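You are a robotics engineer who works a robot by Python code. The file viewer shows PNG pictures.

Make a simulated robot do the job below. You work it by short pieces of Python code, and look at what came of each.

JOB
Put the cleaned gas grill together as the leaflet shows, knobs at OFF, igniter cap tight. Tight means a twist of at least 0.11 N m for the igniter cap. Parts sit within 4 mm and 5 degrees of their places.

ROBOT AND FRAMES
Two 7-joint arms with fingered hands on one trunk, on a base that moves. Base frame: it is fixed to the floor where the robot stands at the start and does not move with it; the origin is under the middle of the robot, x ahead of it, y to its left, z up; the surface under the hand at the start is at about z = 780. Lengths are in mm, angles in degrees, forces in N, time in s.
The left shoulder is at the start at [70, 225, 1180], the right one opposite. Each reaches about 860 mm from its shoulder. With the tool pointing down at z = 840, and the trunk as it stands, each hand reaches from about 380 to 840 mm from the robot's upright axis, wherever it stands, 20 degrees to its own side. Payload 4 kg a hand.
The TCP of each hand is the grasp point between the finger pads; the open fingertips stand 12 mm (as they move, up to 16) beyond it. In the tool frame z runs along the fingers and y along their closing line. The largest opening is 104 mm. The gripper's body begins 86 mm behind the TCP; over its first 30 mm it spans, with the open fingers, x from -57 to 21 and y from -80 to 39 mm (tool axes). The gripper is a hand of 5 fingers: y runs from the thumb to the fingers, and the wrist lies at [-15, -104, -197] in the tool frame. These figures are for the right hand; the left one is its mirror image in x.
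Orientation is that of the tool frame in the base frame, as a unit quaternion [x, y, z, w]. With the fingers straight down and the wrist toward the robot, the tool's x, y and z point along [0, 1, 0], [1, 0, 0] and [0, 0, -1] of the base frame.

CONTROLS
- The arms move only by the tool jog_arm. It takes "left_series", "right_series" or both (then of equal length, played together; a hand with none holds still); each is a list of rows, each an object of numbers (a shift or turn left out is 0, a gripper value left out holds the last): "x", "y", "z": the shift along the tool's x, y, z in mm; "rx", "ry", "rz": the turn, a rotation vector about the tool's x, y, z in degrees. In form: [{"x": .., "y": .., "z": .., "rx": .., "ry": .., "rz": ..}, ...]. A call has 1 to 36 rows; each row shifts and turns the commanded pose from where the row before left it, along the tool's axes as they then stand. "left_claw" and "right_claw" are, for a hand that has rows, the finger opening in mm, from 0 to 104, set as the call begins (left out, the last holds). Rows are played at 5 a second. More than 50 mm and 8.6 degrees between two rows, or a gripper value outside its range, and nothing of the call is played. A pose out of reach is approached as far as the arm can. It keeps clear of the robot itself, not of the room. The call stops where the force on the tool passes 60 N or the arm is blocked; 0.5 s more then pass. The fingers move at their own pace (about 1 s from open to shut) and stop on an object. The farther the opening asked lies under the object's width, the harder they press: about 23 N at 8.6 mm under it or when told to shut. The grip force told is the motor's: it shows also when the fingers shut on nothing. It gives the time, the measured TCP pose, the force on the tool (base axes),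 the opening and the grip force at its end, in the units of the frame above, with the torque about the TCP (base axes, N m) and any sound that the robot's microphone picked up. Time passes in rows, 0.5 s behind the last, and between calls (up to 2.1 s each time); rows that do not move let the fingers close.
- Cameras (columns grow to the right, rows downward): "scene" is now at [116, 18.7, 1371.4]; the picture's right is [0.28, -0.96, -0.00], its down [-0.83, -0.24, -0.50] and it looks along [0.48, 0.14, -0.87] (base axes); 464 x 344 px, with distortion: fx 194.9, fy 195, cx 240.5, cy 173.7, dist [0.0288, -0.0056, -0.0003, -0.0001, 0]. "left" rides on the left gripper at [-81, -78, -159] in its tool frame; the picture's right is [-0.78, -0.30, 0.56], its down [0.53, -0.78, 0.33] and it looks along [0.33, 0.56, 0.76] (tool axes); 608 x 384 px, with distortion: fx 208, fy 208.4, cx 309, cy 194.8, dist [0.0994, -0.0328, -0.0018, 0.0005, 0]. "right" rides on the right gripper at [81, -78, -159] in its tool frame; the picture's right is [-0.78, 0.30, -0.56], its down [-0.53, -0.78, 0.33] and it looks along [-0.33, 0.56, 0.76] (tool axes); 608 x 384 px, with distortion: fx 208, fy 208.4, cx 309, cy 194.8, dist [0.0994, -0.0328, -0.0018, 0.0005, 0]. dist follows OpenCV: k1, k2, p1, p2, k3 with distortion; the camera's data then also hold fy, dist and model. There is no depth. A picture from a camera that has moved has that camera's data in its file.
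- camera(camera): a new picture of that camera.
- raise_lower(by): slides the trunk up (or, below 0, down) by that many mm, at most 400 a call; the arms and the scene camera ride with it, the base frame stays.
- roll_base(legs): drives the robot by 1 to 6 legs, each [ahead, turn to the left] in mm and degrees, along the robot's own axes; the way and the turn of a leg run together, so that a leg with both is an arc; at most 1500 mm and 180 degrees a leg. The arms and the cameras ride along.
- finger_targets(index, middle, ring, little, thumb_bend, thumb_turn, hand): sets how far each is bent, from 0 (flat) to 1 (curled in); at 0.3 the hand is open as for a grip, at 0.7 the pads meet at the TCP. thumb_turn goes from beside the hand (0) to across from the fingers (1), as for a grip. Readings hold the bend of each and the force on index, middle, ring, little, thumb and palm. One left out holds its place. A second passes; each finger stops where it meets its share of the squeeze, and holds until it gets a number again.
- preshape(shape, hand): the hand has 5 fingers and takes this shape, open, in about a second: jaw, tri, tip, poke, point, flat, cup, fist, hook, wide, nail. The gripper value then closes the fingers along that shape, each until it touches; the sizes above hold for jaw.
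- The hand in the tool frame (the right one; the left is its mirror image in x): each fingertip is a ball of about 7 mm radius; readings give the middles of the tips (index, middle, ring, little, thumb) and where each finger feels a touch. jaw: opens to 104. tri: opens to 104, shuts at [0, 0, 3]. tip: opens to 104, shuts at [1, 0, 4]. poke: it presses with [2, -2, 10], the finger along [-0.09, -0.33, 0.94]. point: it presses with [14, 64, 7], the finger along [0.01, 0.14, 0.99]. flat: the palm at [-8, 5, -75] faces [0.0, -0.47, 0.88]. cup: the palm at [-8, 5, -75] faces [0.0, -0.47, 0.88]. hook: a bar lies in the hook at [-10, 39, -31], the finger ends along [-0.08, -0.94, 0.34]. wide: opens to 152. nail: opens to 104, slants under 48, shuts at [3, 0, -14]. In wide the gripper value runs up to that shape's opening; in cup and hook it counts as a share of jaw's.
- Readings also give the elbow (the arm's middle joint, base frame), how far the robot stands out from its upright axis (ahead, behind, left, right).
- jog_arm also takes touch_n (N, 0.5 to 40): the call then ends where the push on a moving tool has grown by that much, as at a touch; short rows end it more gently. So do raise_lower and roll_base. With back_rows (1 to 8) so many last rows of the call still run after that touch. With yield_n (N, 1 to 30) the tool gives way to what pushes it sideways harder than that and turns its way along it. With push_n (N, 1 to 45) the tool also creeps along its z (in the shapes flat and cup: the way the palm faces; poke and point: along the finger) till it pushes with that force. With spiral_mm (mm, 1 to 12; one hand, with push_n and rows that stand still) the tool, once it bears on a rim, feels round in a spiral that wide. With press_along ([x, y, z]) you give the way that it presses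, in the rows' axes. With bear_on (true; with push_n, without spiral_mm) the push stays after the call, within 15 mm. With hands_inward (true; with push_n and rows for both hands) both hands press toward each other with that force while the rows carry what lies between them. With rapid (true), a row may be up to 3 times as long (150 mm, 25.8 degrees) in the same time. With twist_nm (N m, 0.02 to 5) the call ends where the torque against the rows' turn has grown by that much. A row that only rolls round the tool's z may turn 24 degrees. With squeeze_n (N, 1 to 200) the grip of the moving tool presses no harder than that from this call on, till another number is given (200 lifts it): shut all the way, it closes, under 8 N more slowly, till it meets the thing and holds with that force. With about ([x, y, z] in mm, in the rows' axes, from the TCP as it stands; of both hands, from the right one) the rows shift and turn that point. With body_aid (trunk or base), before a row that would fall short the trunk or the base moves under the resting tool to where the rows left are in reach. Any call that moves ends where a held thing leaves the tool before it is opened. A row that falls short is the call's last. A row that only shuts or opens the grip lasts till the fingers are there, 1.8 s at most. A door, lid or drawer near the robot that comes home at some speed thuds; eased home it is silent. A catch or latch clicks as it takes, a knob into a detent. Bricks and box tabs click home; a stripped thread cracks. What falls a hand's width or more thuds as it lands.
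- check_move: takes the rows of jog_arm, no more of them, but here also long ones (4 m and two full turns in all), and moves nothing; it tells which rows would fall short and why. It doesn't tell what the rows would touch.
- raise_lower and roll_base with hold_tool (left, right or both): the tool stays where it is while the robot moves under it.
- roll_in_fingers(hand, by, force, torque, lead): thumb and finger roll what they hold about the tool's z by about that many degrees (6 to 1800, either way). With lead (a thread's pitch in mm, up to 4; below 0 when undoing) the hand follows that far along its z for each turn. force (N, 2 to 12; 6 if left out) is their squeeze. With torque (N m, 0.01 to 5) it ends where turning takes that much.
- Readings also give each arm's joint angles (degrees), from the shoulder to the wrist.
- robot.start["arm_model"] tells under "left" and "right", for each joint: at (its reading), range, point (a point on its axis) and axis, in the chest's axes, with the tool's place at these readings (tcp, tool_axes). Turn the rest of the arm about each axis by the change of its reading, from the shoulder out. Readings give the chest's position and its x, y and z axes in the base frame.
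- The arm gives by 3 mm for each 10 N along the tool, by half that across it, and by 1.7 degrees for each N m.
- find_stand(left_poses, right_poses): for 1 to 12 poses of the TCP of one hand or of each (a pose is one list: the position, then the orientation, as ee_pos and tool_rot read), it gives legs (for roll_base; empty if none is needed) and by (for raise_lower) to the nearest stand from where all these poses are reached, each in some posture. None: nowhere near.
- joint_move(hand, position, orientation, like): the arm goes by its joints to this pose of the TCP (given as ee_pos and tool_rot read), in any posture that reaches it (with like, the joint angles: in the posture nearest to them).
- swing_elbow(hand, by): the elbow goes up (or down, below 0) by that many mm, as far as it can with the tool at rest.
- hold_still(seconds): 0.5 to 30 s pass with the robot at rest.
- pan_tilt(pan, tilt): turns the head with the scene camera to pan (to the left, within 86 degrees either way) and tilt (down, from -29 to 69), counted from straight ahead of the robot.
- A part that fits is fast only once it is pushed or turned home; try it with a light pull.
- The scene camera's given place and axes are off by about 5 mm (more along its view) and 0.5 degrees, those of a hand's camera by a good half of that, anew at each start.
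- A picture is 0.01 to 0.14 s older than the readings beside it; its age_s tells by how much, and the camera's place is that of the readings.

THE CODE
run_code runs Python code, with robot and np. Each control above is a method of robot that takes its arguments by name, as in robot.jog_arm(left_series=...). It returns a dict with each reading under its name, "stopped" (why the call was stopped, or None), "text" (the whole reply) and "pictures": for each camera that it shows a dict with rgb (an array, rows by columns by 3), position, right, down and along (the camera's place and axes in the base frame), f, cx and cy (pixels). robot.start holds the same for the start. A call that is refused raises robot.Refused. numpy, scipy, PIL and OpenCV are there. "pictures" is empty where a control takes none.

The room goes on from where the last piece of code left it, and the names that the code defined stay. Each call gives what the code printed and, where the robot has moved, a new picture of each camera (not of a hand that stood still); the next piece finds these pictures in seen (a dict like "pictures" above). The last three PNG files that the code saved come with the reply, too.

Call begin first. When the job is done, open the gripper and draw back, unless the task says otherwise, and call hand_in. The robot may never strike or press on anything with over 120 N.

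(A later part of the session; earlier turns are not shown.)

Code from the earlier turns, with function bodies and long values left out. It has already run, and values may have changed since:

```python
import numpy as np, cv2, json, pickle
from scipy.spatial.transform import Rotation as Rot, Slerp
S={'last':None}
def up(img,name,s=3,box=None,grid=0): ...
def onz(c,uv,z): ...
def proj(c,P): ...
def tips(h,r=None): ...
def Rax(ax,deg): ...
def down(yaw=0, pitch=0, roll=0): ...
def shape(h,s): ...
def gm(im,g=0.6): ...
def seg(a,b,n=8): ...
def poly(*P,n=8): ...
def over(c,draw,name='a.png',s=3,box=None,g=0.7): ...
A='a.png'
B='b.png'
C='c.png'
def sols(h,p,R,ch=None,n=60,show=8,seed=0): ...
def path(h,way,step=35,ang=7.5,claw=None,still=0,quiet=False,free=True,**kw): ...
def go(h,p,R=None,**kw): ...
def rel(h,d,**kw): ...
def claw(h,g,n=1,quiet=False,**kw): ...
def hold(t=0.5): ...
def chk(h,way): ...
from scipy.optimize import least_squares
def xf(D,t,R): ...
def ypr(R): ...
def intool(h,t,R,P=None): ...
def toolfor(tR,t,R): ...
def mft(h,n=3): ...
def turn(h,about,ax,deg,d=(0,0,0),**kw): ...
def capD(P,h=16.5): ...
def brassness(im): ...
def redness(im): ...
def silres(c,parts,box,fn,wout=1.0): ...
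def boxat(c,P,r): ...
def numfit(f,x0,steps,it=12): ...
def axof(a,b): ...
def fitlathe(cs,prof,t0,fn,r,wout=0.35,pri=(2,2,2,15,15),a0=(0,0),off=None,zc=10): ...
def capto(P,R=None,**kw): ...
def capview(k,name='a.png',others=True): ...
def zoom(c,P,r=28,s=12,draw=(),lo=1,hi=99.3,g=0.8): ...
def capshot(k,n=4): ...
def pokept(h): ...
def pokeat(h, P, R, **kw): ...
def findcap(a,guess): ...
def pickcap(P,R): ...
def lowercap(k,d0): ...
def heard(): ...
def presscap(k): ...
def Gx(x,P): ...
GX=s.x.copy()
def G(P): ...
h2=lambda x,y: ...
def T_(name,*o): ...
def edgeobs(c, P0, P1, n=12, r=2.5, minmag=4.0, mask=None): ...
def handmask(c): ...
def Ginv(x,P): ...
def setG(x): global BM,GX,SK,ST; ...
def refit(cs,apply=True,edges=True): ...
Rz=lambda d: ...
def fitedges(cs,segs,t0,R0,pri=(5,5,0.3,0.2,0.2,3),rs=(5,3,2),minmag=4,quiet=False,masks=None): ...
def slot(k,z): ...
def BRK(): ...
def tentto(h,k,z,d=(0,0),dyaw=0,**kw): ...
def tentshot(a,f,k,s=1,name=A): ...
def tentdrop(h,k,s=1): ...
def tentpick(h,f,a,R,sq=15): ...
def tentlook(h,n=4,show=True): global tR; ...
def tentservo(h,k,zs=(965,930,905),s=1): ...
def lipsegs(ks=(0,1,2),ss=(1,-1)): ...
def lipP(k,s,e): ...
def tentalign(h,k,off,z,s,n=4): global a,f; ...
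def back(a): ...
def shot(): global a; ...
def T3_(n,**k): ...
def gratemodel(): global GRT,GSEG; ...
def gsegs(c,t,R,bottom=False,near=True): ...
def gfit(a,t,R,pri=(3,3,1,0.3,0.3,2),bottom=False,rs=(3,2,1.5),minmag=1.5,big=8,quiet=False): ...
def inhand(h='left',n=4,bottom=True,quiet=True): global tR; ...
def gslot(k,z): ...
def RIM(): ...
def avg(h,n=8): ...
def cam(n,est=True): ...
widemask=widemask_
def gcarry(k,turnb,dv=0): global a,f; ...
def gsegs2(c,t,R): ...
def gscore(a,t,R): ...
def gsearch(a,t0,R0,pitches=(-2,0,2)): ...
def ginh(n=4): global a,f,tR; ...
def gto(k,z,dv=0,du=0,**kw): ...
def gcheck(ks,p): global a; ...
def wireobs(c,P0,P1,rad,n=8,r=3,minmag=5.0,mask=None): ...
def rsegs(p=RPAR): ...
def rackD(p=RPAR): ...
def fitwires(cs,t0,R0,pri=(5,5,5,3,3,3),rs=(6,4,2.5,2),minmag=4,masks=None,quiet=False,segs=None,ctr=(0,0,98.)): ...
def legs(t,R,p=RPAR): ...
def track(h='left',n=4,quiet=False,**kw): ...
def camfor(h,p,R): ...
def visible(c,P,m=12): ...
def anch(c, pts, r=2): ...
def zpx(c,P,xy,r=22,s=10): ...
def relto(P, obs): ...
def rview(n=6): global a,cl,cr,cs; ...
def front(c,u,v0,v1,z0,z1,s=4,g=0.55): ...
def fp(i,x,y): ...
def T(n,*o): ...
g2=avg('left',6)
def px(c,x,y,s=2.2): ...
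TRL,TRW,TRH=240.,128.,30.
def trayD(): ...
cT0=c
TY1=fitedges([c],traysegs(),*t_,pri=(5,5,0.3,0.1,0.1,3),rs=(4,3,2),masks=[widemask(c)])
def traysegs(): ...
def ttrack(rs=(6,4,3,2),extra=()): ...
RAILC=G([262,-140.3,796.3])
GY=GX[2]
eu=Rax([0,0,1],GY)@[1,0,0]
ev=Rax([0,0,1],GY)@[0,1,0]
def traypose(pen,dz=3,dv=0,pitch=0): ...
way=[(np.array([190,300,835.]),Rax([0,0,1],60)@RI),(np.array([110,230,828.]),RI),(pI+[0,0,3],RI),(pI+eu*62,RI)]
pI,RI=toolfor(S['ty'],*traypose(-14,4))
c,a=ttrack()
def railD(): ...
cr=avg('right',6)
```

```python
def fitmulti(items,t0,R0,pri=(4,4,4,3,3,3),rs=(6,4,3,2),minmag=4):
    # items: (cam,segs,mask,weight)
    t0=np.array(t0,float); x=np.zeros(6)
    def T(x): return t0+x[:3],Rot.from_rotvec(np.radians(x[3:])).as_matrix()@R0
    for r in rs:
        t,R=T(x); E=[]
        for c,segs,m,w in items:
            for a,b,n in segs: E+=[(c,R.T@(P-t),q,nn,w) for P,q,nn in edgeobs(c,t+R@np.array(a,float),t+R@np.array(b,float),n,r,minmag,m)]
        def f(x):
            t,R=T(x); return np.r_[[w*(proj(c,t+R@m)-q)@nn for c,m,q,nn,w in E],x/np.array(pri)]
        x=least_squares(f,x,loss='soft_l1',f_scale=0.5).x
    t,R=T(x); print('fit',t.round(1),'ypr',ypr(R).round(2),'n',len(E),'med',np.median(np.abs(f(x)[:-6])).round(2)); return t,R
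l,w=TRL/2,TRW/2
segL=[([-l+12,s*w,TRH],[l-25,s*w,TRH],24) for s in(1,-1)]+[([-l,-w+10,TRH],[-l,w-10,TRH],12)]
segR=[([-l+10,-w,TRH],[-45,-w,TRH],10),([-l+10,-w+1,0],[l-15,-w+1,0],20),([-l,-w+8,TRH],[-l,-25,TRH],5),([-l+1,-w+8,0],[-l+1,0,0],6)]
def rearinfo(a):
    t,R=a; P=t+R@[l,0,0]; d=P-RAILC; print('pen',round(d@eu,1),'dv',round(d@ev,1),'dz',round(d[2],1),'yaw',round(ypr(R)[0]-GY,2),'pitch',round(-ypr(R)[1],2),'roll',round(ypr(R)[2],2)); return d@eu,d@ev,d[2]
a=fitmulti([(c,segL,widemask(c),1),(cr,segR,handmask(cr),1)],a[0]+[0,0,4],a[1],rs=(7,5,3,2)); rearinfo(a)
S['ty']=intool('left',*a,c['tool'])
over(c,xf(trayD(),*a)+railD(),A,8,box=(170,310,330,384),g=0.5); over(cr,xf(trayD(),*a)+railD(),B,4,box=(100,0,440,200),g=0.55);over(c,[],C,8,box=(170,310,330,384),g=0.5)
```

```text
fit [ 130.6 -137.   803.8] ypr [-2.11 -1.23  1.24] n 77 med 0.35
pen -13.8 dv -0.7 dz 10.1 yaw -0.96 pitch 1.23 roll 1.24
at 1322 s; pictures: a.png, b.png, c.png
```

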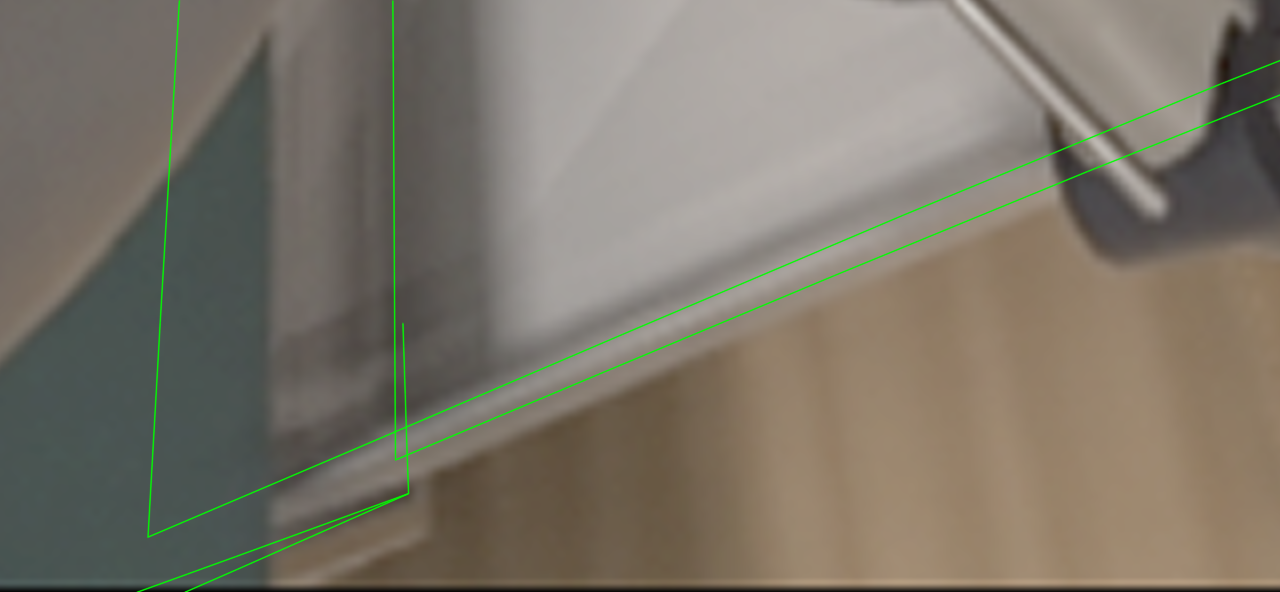

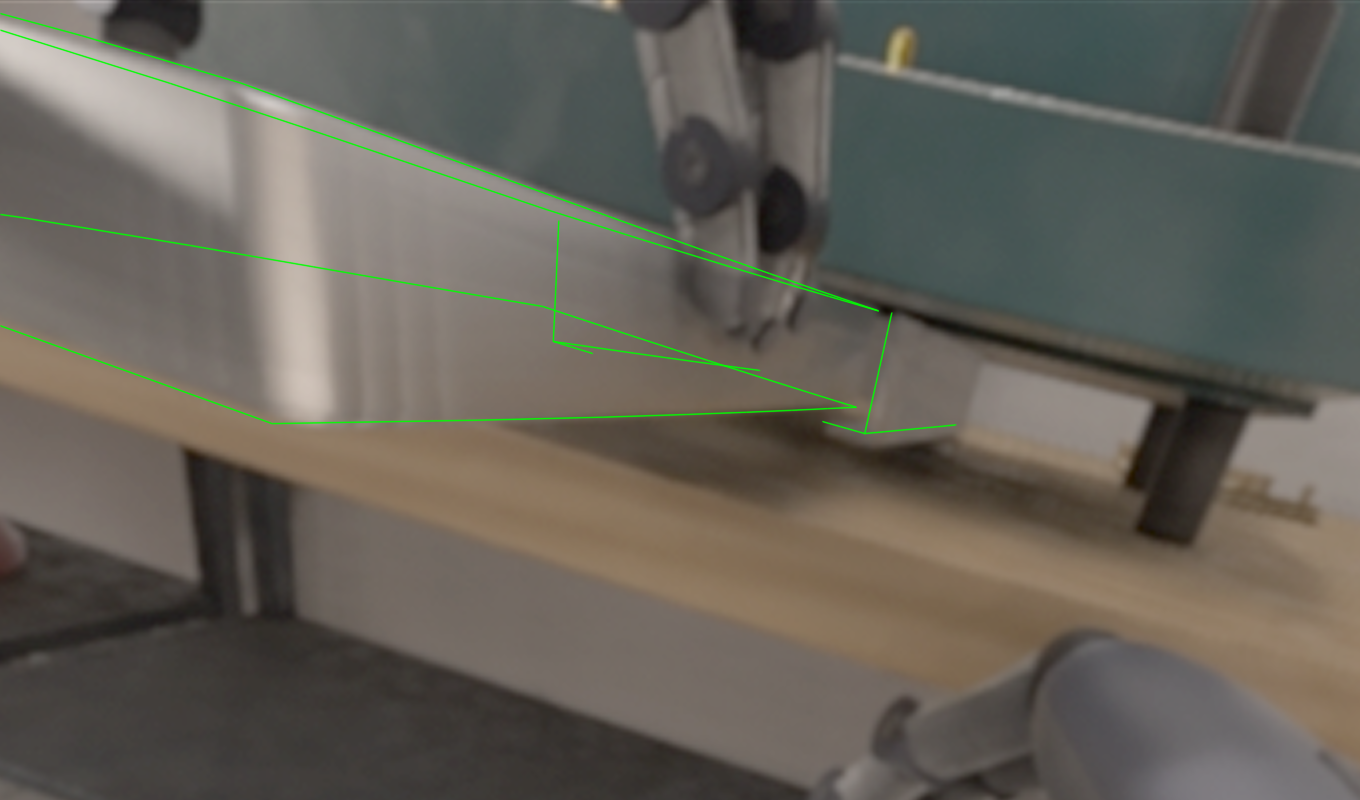

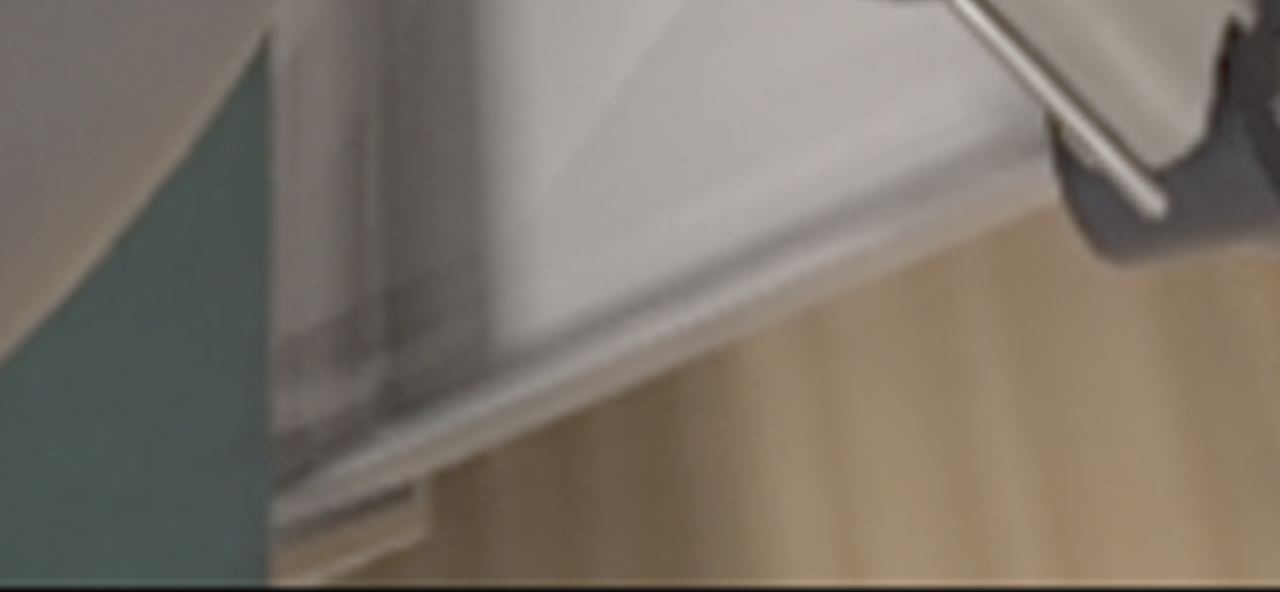

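```python
Prear=a[0]+a[1]@[l,0,0]
turn('left',Prear,[0,0,1],0.7,d=(0,-0.8,-6),step=3)
hold(0.5); c=avg('left',4); cr=avg('right',4); p,R=c['tool']
a=fitmulti([(c,segL,widemask(c),1),(cr,segR,handmask(cr),1)],p+R@S['ty'][0],R@S['ty'][1],rs=(4,3,2)); pen,dv,dz=rearinfo(a)
over(c,[],C,8,box=(170,310,330,384),g=0.5)
if 1.5<dz<7.5:
    r=rel('left',eu*30,step=3,touch_n=2.5,free=False)
    F,Tq=mft('left',2)
c=avg('left',4); cr=avg('right',4); p,R=c['tool']
a=fitmulti([(c,segL,widemask(c),1),(cr,segR,handmask(cr),1)],p+R@S['ty'][0],R@S['ty'][1],rs=(4,3,2)); pen,dv,dz=rearinfo(a)
over(c,[],A,8,box=(170,310,330,384),g=0.5); over(cr,[],B,4,box=(100,0,440,200),g=0.55)
```

```text
L t 1322.4 stop: None | p [ 106.9 -139.9  815.8] z [-0.02  0.01 -1.  ] y [-0.   -1.   -0.01] F [ 0.3 -0.1 -3.8] T [-0.01  0.    0.08] gap 122.6 grip 18.5 ff [14.7, 5.5, 4.3, 0.0, 24.3, 0.0] elb [  40.  255. 1063.]
   >> left_touch: [[-7.4, 65.0, -8.8], [11.5, 65.3, -2.5], [26.6, 64.5, -8.1], -, [-1.1, -65.2, -10.9]] | left joints allow a turn about the tool's z of: [40.0, -90.0]
fit [ 129.3 -140.1  797. ] ypr [-0.86 -1.52  0.46] n 76 med 0.31
pen -15.0 dv -1.1 dz 3.9 yaw 0.29 pitch 1.52 roll 0.46
L t 1325.3 stop: None | p [ 138.3 -141.2  817.2] z [-0.02  0.01 -1.  ] y [-0.   -1.   -0.01] F [ 1.  -0.3 -2.9] T [-0.02 -0.02  0.  ] gap 122.6 grip 17.6 ff [14.8, 5.6, 4.5, 0.1, 24.7, 0.1] elb [  35.  244. 1063.]
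   >> left_touch: [[-7.1, 64.6, -8.9], [9.7, 64.7, -2.1], [26.8, 64.5, -7.6], -, [0.6, -64.8, -10.9]] | left joints allow a turn about the tool's z of: [30.0, -90.0]
  F [-0.19 -0.11 -3.41] T [ 0.01 -0.   -0.03] p [ 138.2 -141.4  817.3] cmd [ 138.1 -140.4  815.3]
fit [ 160.  -140.   797.8] ypr [-0.88 -1.1   1.11] n 78 med 0.28
pen 15.7 dv -0.4 dz 3.8 yaw 0.27 pitch 1.1 roll 1.11
at 1326 s; pictures: scene, left, c.png, a.png, b.png
```

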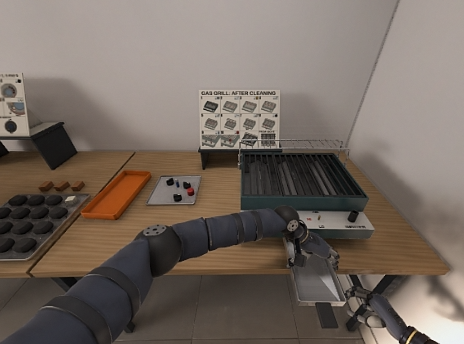

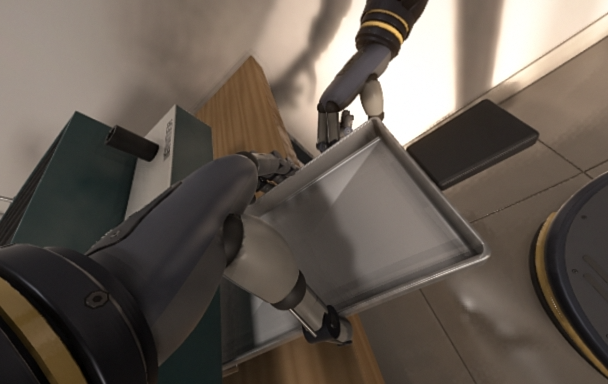

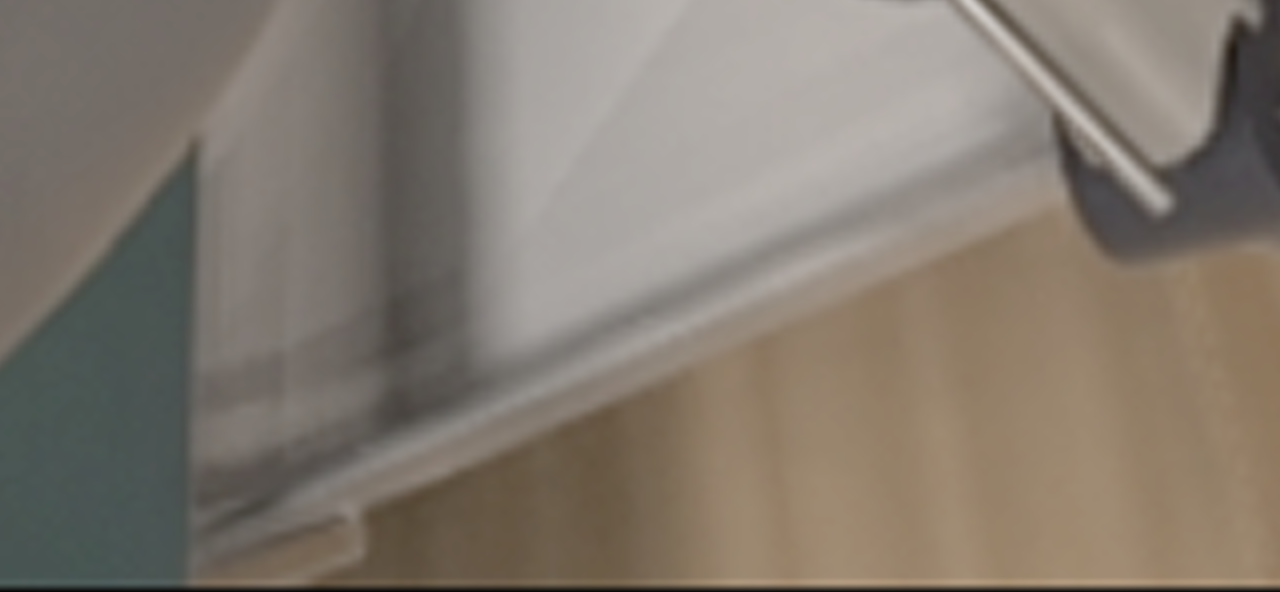

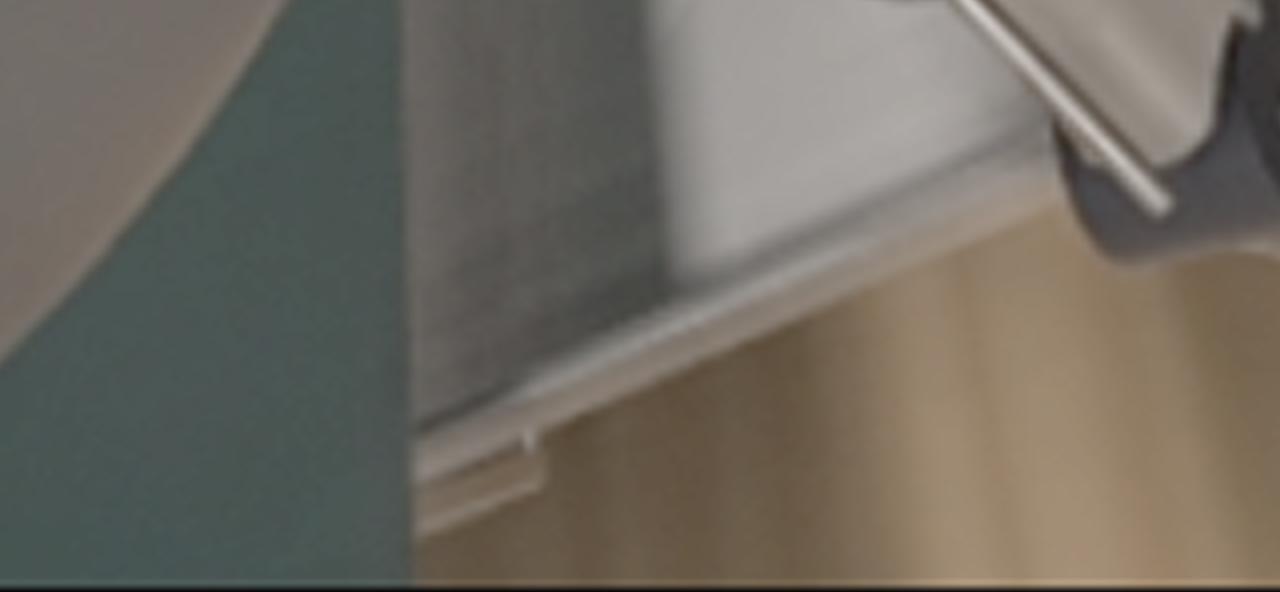

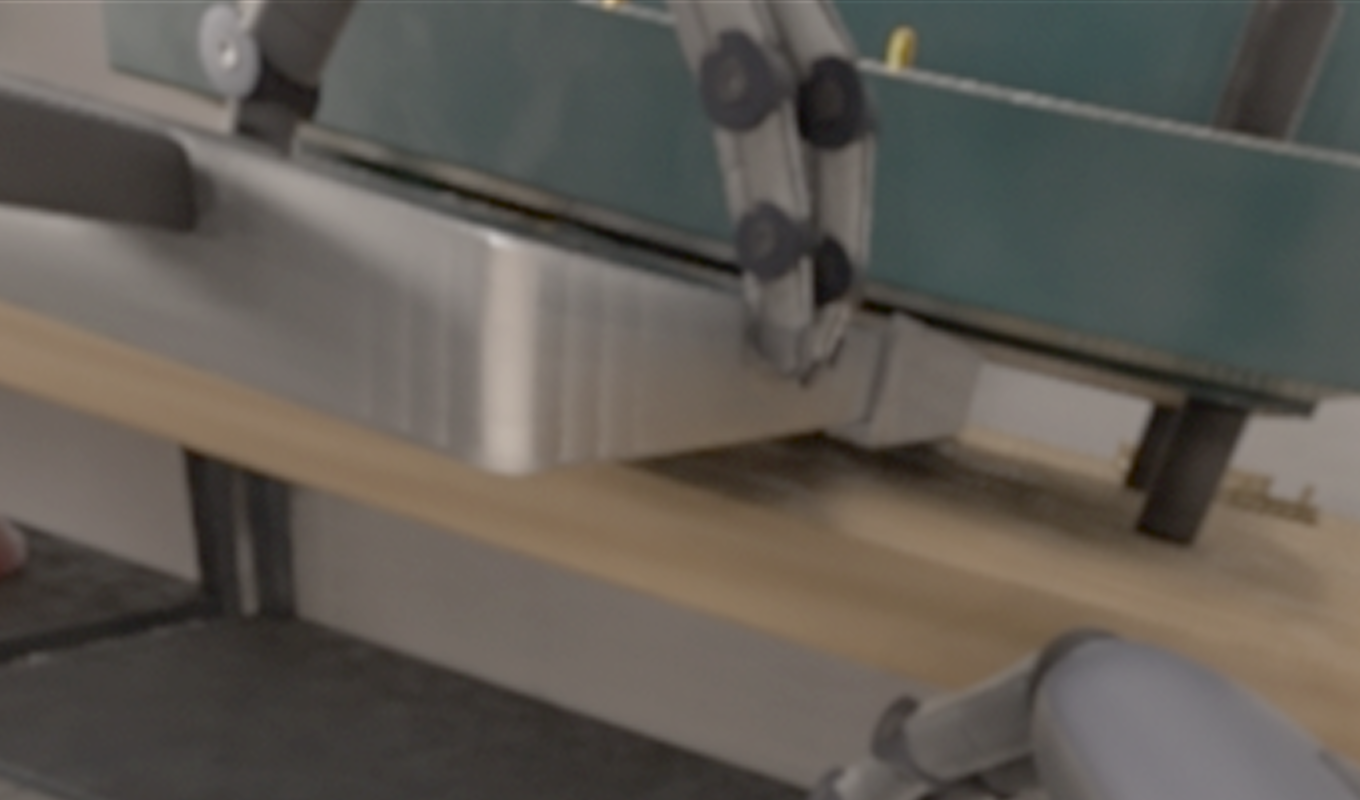

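```python
S['ty']=intool('left',*a,c['tool'])
r=rel('left',eu*23+[0,0,-1],step=3,touch_n=2.5,free=False)
if not r['stopped']:
    r=turn('left',RAILC+[0,0,1],ev,-4,d=eu*7,step=2,ang=0.8,touch_n=3,free=False)
F,Tq=mft('left',2)
c=avg('left',4); cr=avg('right',4); p,R=c['tool']
segL=[([-l+12,s*w,TRH],[20,s*w,TRH],16) for s in(1,-1)]+[([-l,-w+10,TRH],[-l,w-10,TRH],12)]
segR=[([-l+10,-w,TRH],[-45,-w,TRH],10),([-l+10,-w+1,0],[40,-w+1,0],16),([-l,-w+8,TRH],[-l,-25,TRH],5),([-l+1,-w+8,0],[-l+1,w-10,0],10)]
a=fitmulti([(c,segL,widemask(c),1),(cr,segR,handmask(cr),1)],p+R@S['ty'][0],R@S['ty'][1],rs=(4,3,2)); pen,dv,dz=rearinfo(a)
S['ty']=intool('left',*a,c['tool'])
over(cr,xf(trayD(),*a),B,4,box=(100,0,440,200),g=0.55); print(tips('left').round(0))
```

```text
L t 1328.4 stop: None | p [ 160.5 -141.3  815.1] z [-0.02  0.01 -1.  ] y [-0.   -1.   -0.01] F [-0.1 -0.4 -2.7] T [-0.   -0.02  0.01] gap 122.6 grip 17.8 ff [14.7, 5.7, 4.4, 0.0, 24.4, 0.0] elb [  30.  233. 1063.]
   >> left_touch: [[-6.4, 65.3, -8.2], [10.8, 64.9, -1.7], [26.8, 65.3, -8.6], -, [0.3, -64.1, -11.3]] | left joints allow a turn about the tool's z of: [20.0, -90.0]
L t 1329.9 stop: None | p [ 167.9 -140.6  807.3] z [ 0.05  0.01 -1.  ] y [-0.01 -1.   -0.01] F [ 0.1  0.1 -3.7] T [-0.01  0.05 -0.04] gap 122.6 grip 17.8 ff [14.5, 5.6, 4.3, 0.0, 23.8, 0.1] elb [  31.  233. 1058.]
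   >> left_touch: [[-7.0, 65.0, -8.0], [10.3, 64.8, -1.5], [26.7, 64.8, -7.5], -, [-0.8, -64.7, -11.4]] | left joints allow a turn about the tool's z of: [20.0, -80.0]
  F [ 0.19 -0.29 -2.91] T [-0.02  0.03 -0.04] p [ 167.7 -140.7  807.3] cmd [ 167.1 -140.9  807. ]
fit [ 191.3 -140.6  790. ] ypr [-1.27 -5.32  1.42] n 70 med 0.45
pen 46.5 dv -1.3 dz 4.9 yaw -0.12 pitch 5.32 roll 1.42
[[ 161. -211.  810.]
 [ 177. -211.  809.]
 [ 193. -211.  815.]
 [ 210. -202.  830.]
 [ 167.  -70.  812.]]
at 1331 s; pictures: scene, left, b.png
```

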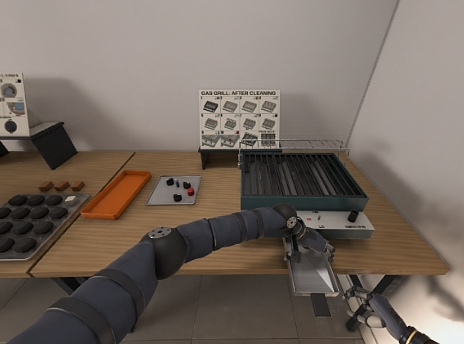

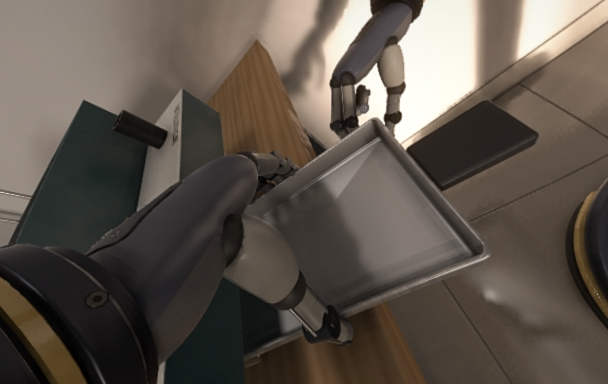

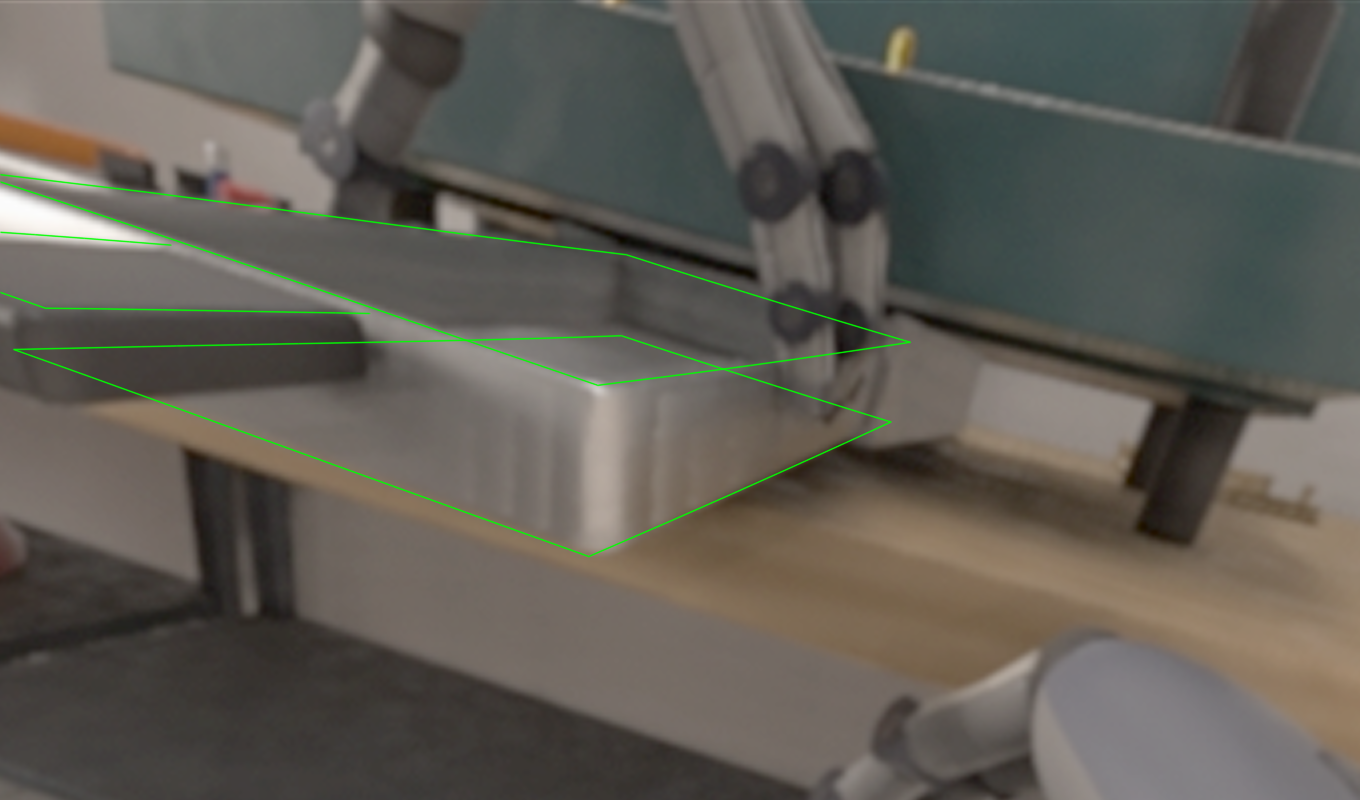

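```python
r=turn('left',RAILC+[0,0,1],ev,-2,d=eu*4,step=2,ang=0.7,touch_n=3,free=False)
F,Tq=mft('left',2)
if F[2]<-1.2:
    r=turn('left',RAILC+[0,0,1],ev,-2.5,d=(0,0,-1),step=1,ang=0.4,touch_n=2.5,free=False)
    F,Tq=mft('left',2)
c=avg('left',4); cr=avg('right',4); p,R=c['tool']
a=fitmulti([(c,segL,widemask(c),1),(cr,segR,handmask(cr),1)],p+R@S['ty'][0],R@S['ty'][1],rs=(4,3,2)); pen,dv,dz=rearinfo(a)
S['ty']=intool('left',*a,c['tool'])
over(cr,xf(trayD(),*a),B,4,box=(100,0,440,200),g=0.55); print(tips('left').round(0))
```

```text
L t 1331.9 stop: None | p [ 170.1 -141.1  805.7] z [ 0.09  0.01 -1.  ] y [-0.01 -1.   -0.01] F [ 0.4 -0.2 -3. ] T [ 0.01  0.03 -0.09] gap 122.6 grip 17.7 ff [14.6, 5.5, 4.3, 0.0, 23.4, 0.0] elb [  32.  235. 1059.]
   >> left_touch: [[-7.1, 65.5, -7.5], [9.7, 65.8, -2.6], [27.9, 65.4, -8.4], -, [-0.8, -64.9, -11.4]] | left joints allow a turn about the tool's z of: [20.0, -80.0]
  F [ 0.11 -1.08 -3.32] T [-0.02  0.03 -0.14] p [ 170.3 -141.6  805.4] cmd [ 170.9 -141.   803.6]
L t 1333.9 stop: stopped in row 2 (left hand): the force on the tool changed by as much as was asked; the commanded pose now lies on the row's line, as far along as the tool got | p [ 170.4 -140.4  804.3] z [ 0.09  0.   -1.  ] y [-0.01 -1.   -0.  ] F [-0.5  0.2 -3.1] T [-0.09  0.03 -0.12] gap 122.6 grip 18.4 ff [14.6, 5.7, 4.3, 0.1, 23.7, 0.0] elb [  31.  237. 1059.]
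   >> left_touch: [[-6.3, 65.1, -9.0], [10.1, 65.4, -2.2], [27.0, 64.8, -8.5], -, [0.1, -65.1, -11.1]] | left joints allow a turn about the tool's z of: [20.0, -80.0] | stopped in row 2 (left hand): the force on the tool changed by as much as was asked; the commanded pose now lies on the row's line, as far along as the tool got
  F [-0.02 -0.2  -2.3 ] T [-0.07  0.03 -0.11] p [ 170.3 -140.4  804.3] cmd [ 170.4 -140.4  804.3]
fit [ 194.7 -140.1  786.1] ypr [-1.31 -6.9   1.05] n 68 med 0.6
pen 49.5 dv -0.7 dz 4.3 yaw -0.16 pitch 6.9 roll 1.05
[[ 164. -211.  807.]
 [ 180. -211.  807.]
 [ 196. -210.  812.]
 [ 211. -201.  829.]
 [ 170.  -70.  809.]]
at 1335 s; pictures: scene, left, b.png
```

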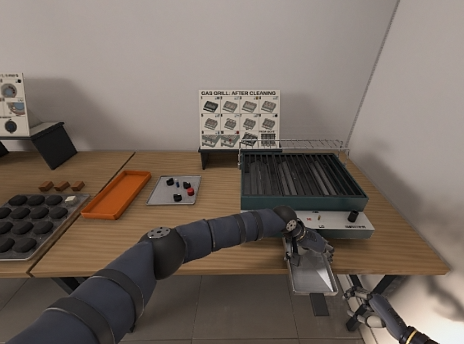

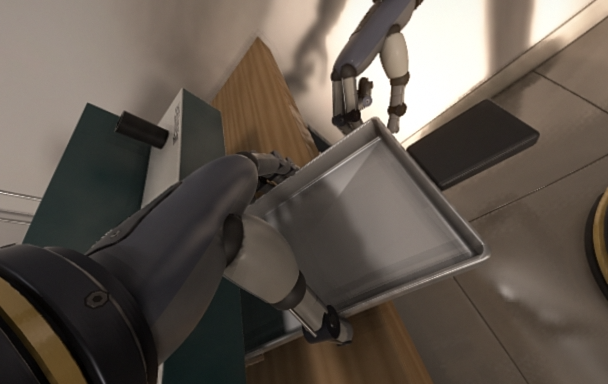

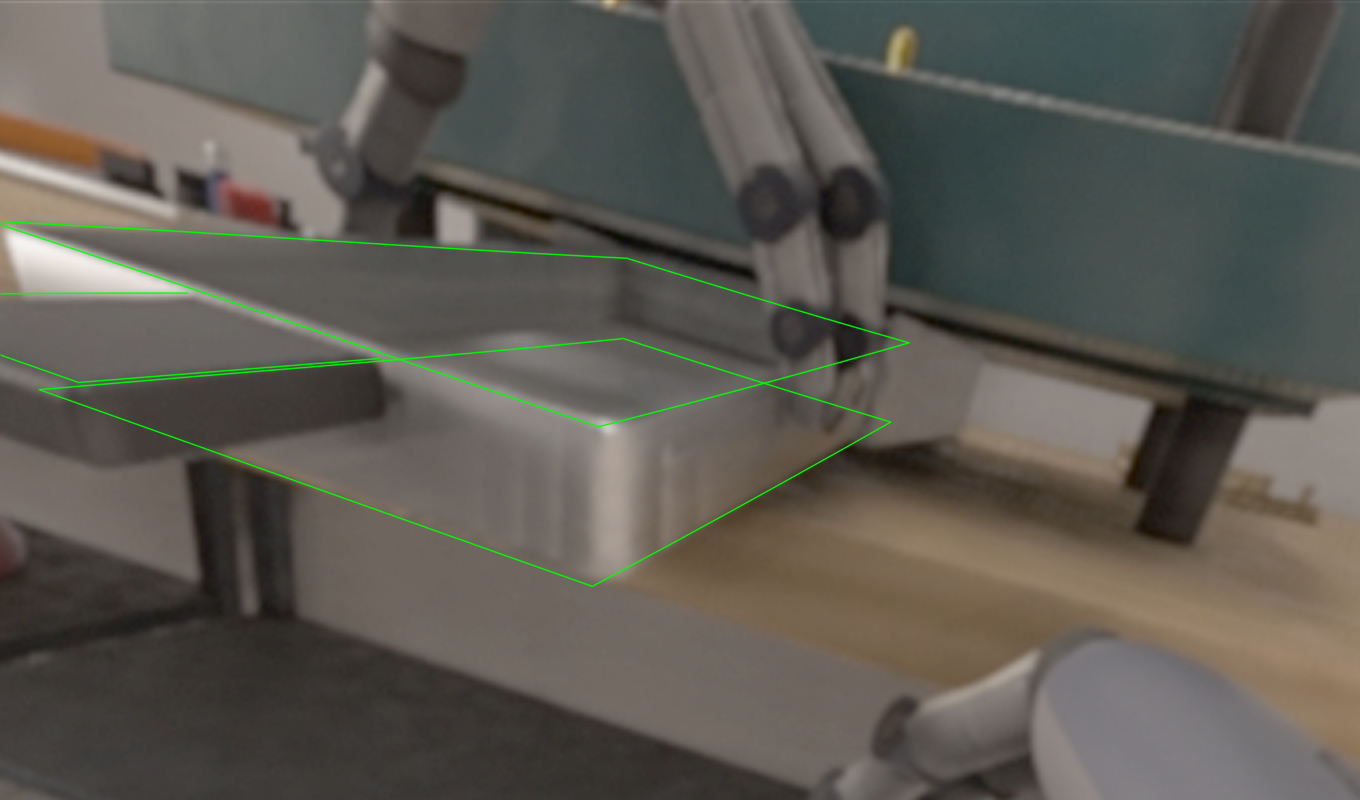

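```python
r=rel('left',[0,-0.7,-2],step=0.7,free=False); F,Tq=mft('left',2)
claw('left',128,n=3,squeeze_n=18)
claw('left',140,n=3)
c=avg('left',4); cr=avg('right',4)
a=fitmulti([(c,segL,widemask(c),1),(cr,segR,handmask(cr),1)],*a,rs=(5,4,3,2)); pen,dv,dz=rearinfo(a)
over(cr,xf(trayD(),*a),B,4,box=(100,0,440,200),g=0.55)
```

```text
L t 1335.9 stop: None | p [ 170.3 -140.5  803.8] z [ 0.09 -0.   -1.  ] y [-0.01 -1.   -0.  ] F [-1.   1.1  0.6] T [-0.23  0.01 -0.1 ] gap 122.6 grip 18.7 ff [14.6, 5.7, 4.1, 0.0, 24.4, 0.1] elb [  35.  239. 1060.]
   >> left_touch: [[-7.5, 65.1, -9.1], [9.3, 64.3, -1.8], [26.7, 64.7, -8.4], -, [-0.4, -64.5, -11.6]] | left joints allow a turn about the tool's z of: [20.0, -80.0]
  F [-0.3   1.12  1.54] T [-0.26  0.   -0.12] p [ 170.2 -140.7  803.8] cmd [ 170.4 -141.1  802.3]
L t 1339.3 stop: None | p [ 170.4 -140.9  803.8] z [ 0.09 -0.01 -1.  ] y [-0.01 -1.    0.01] F [ 0.2 -0.5  0.7] T [0.01 0.04 0.01] gap 129.8 grip 0.0 ff [0.1, 0.1, 0.1, 0.1, 0.6, 0.0] elb [  31.  237. 1056.]
   >> left_mean force: [-0.31, 0.66, 0.01] | left_touch: [-, -, -, -, [0.7, -65.5, -9.5]] | right_mean force: [-0.08, -0.15, 0.07] | left joints allow a turn about the tool's z of: [20.0, -80.0]
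L t 1340.2 stop: None | p [ 170.2 -141.3  803.7] z [ 0.09 -0.01 -1.  ] y [-0.01 -1.    0.01] F [0.7 0.7 0.4] T [ 0.01  0.01 -0.02] gap 139.5 grip 0.1 ff [0.0, 0.0, 0.0, 0.0, 0.1, 0.0] elb [  33.  235. 1062.]
   >> left_mean force: [-0.07, 0.11, -0.08] | right_mean force: [0.09, -0.13, -0.11] | left joints allow a turn about the tool's z of: [20.0, -80.0]
fit [ 194.6 -141.2  786. ] ypr [-0.91 -6.85  0.81] n 64 med 0.44
pen 49.4 dv -1.1 dz 4.0 yaw 0.24 pitch 6.85 roll 0.81
at 1340 s; pictures: scene, left, b.png
```

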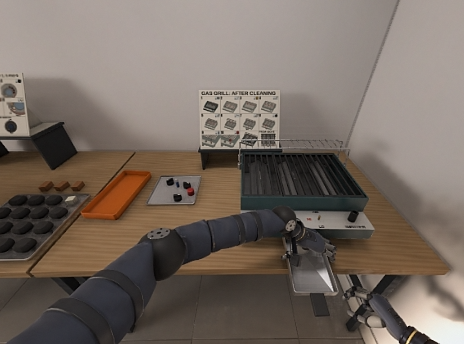

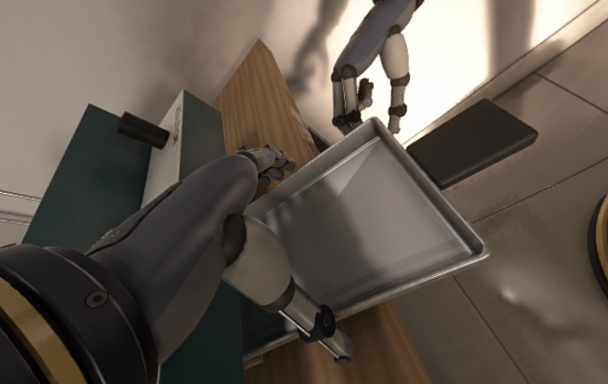

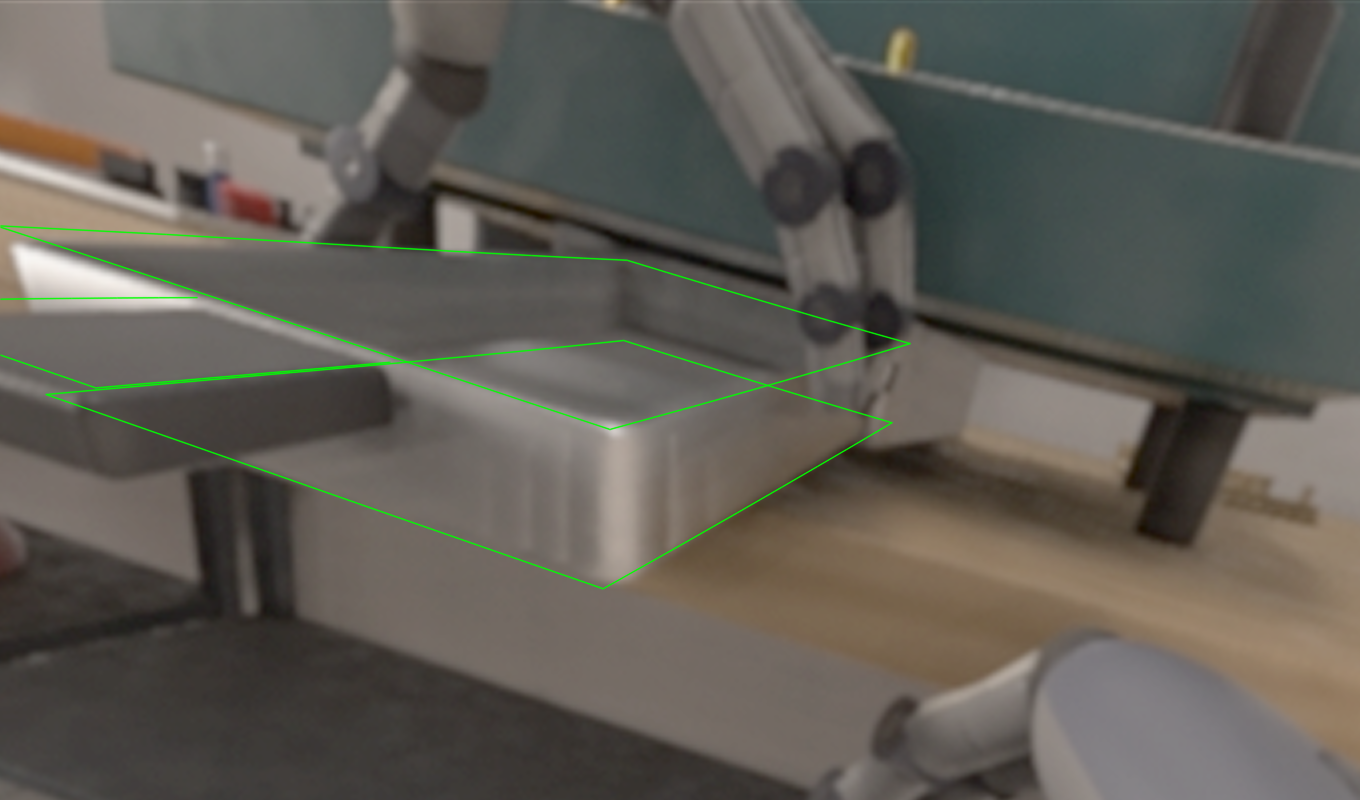

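```python
claw('left',150,n=2,quiet=True)
rel('left',[-12,0,2],step=6,quiet=True)
rel('left',[-40,0,65],step=12,touch_n=3,quiet=True)
shape('left','tri'); claw('left',62,n=2,quiet=True)
TYr=a
Hc=a[0]+a[1]@[-l-34,0,TRH-6]; print(Hc)
Rh=Rax(ev,-4)@down(-90+GY)
go('left',Hc+[0,0,40],Rh,step=15,quiet=True); hold(0.5)
c=avg('left',4); cr=avg('right',4)
segH=[([-l-5,s*20,TRH-2],[-l-50,s*20,TRH-2],8) for s in(1,-1)]
a=fitmulti([(c,segL+segH,handmask(c),1),(cr,segR,handmask(cr),1)],*a,rs=(5,4,3,2)); rearinfo(a)
over(c,xf(trayD(),*a),A,2.2); over(cr,xf(trayD(),*a),B,4,box=(40,0,380,200),g=0.55)
```

```text
[  38.83 -139.09  791.47]
fit [ 194.5 -141.1  785.3] ypr [ 0.26 -6.92 -0.39] n 53 med 0.27
pen 49.3 dv 1.5 dz 3.4 yaw 1.41 pitch 6.92 roll -0.39
at 1350 s; pictures: scene, left, a.png, b.png
```

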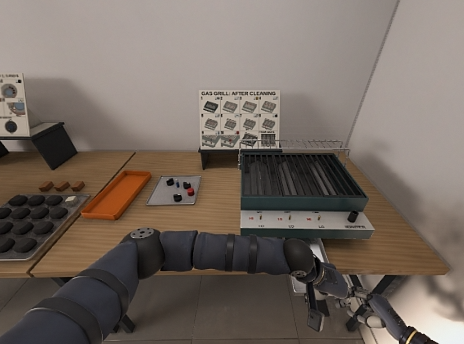

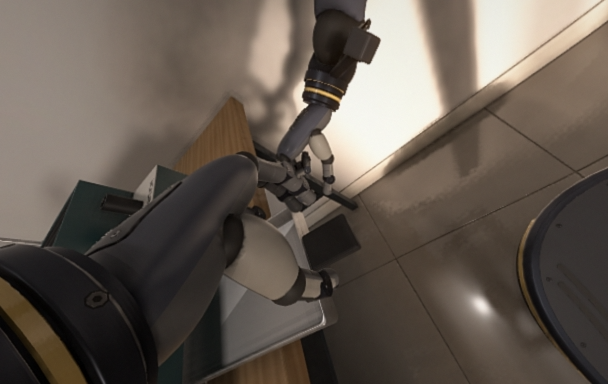

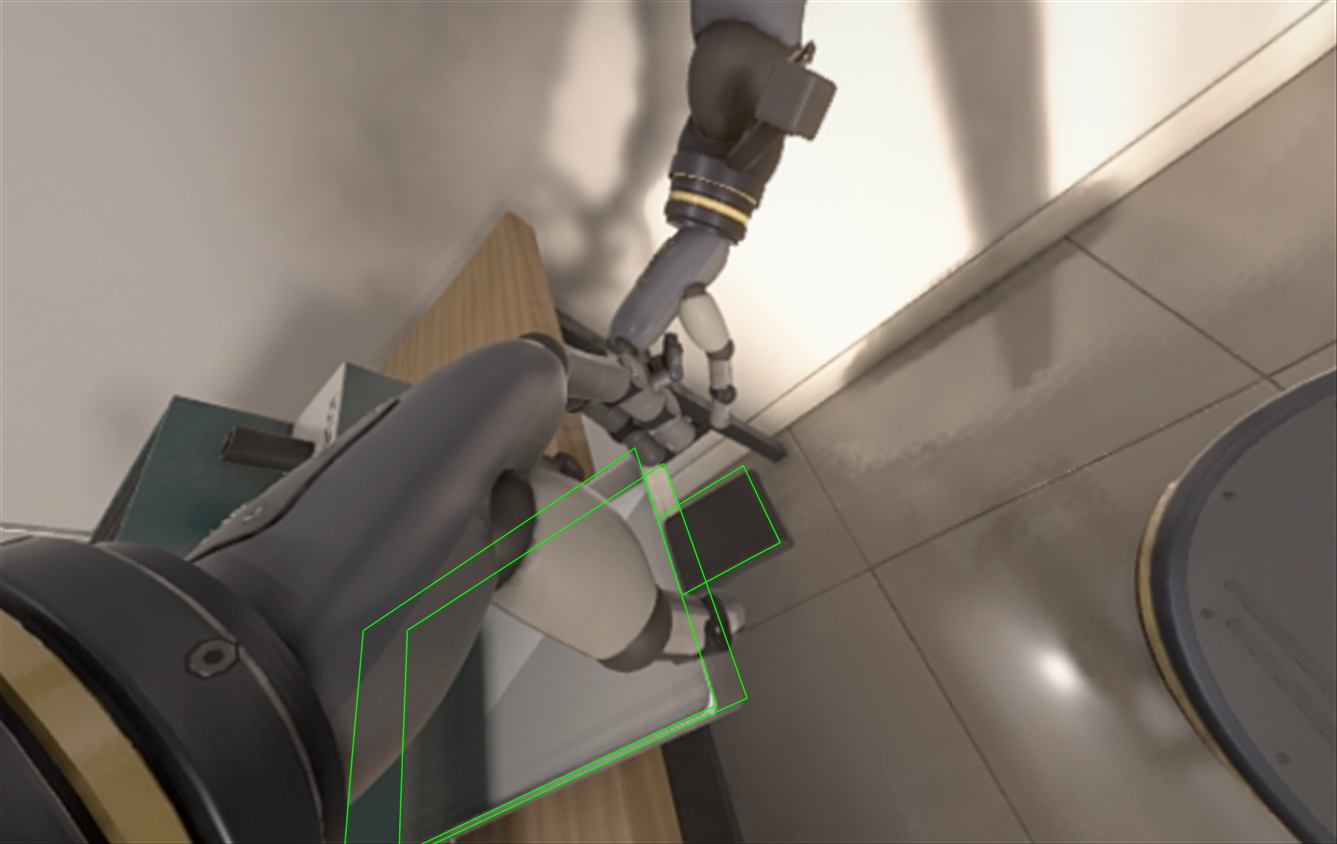

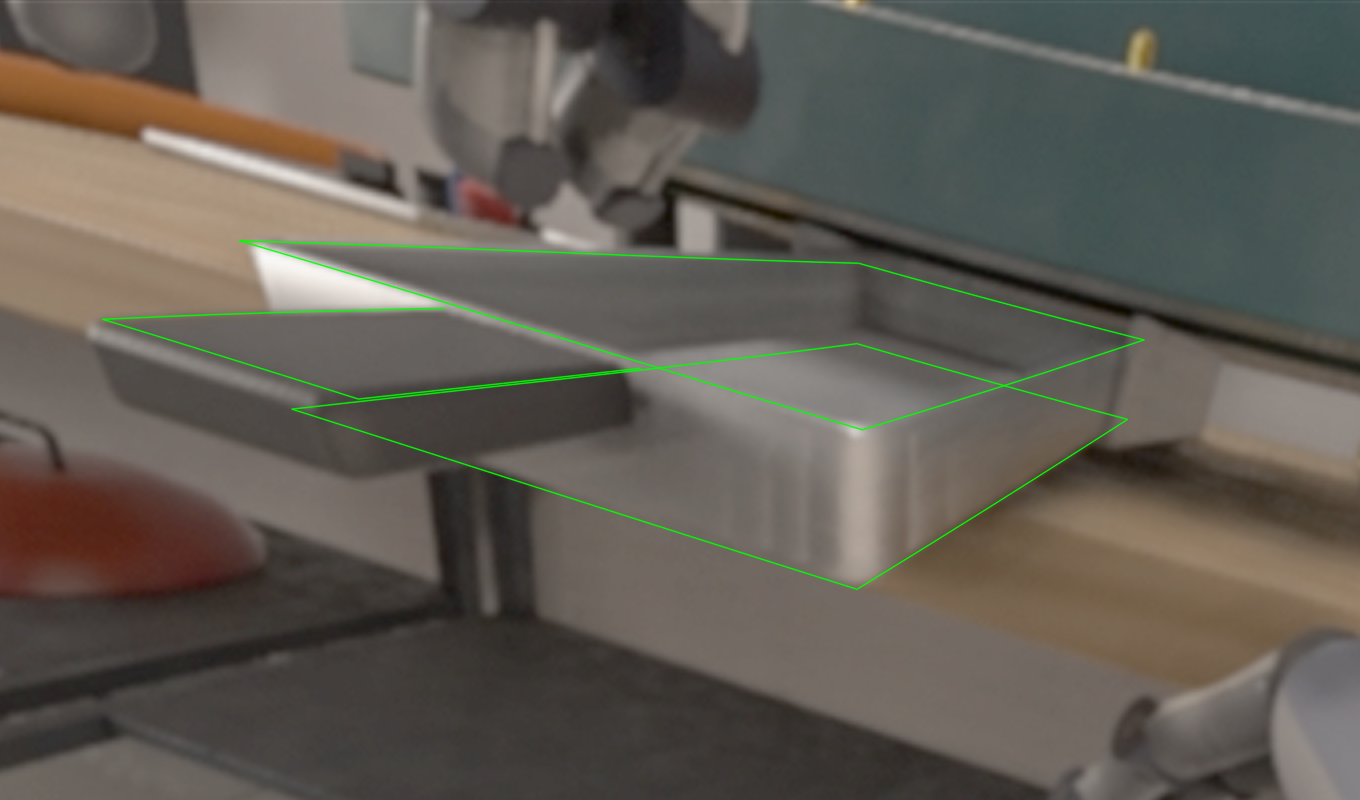

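```python
Hc=a[0]+a[1]@[-l-34,0,TRH-6]; Hc[1]=-140.6; print(Hc)
go('left',Hc+[0,0,1.5],Rh,step=6,touch_n=2)
r=claw('left',25,n=3,squeeze_n=14)
c=avg('left',4); cr=avg('right',4)
a=fitmulti([(c,segL+segH,handmask(c),1),(cr,segR,handmask(cr),1)],*a,rs=(5,4,3,2)); rearinfo(a)
S['ty']=intool('left',*a,c['tool'])
up(gm(cr,0.55),C,4,box=(40,0,380,200))
r=turn('left',RAILC,ev,5.5,d=(2,0,0),step=4,ang=1.0,free=False); F,Tq=mft('left',2)
c=avg('left',4); cr=avg('right',4); p,R=c['tool']
a=fitmulti([(c,segL+segH,handmask(c),1),(cr,segR,handmask(cr),1)],p+R@S['ty'][0],R@S['ty'][1],rs=(7,5,4,3,2)); rearinfo(a)
over(c,xf(trayD(),*a),A,2.2); over(cr,xf(trayD(),*a),B,4,box=(40,0,380,200),g=0.55)
```

```text
[  38.71 -140.6   790.53]
L t 1351.9 stop: None | p [  38.1 -140.2  794.6] z [ 0.07  0.   -1.  ] y [-0.02 -1.   -0.  ] F [0.8 0.4 0.2] T [ 0.02 -0.03 -0.01] gap 61.4 grip 0.1 ff [0.1, 0.1, 0.1, 0.1, 0.1, 0.0] elb [  23.  274. 1028.]
   >> left joints allow a turn about the tool's z of: [60.0, -70.0]
L t 1353.6 stop: None | p [  38.2 -140.5  794.2] z [ 0.07  0.   -1.  ] y [-0.02 -1.   -0.  ] F [-0.4 -0.5  1.7] T [-0.03 -0.01 -0.01] gap 34.0 grip 14.2 ff [6.7, 7.0, 0.0, 0.0, 13.4, 0.0] elb [  21.  271. 1026.]
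   >> left_mean force: [-0.02, -0.29, 0.11] | left_touch: [[-9.3, 18.2, 3.9], [8.0, 18.7, 3.7], -, -, [0.8, -20.9, 3.5]] | right_mean force: [-0.07, -0.15, 0.01] | left joints allow a turn about the tool's z of: [60.0, -70.0]
fit [ 193.3 -141.4  786.8] ypr [-0.81 -7.4   0.8 ] n 48 med 0.17
pen 48.0 dv -1.1 dz 5.9 yaw 0.34 pitch 7.4 roll 0.8
L t 1355.1 stop: None | p [  40.3 -140.3  815.7] z [-0.02 -0.   -1.  ] y [-0.02 -1.    0.  ] F [ 0.9 -0.4 -1.1] T [-0.   -0.01  0.01] gap 33.8 grip 13.4 ff [7.0, 6.5, 0.0, 0.0, 13.3, 0.1] elb [  28.  273. 1034.]
   >> left_touch: [[-9.0, 19.2, 4.2], [8.9, 18.8, 3.8], -, -, [-0.3, -20.7, 2.8]] | left joints allow a turn about the tool's z of: [50.0, -80.0]
  F [ 0.25 -0.17 -1.14] T [-0.03  0.01 -0.01] p [  40.1 -140.4  815.3] cmd [  41.3 -140.5  814.2]
fit [ 195.3 -141.9  793.1] ypr [-0.84 -1.85 -0.06] n 52 med 0.1
pen 50.9 dv -1.5 dz 0.7 yaw 0.31 pitch 1.85 roll -0.06
at 1356 s; pictures: scene, left, c.png, a.png, b.png
```

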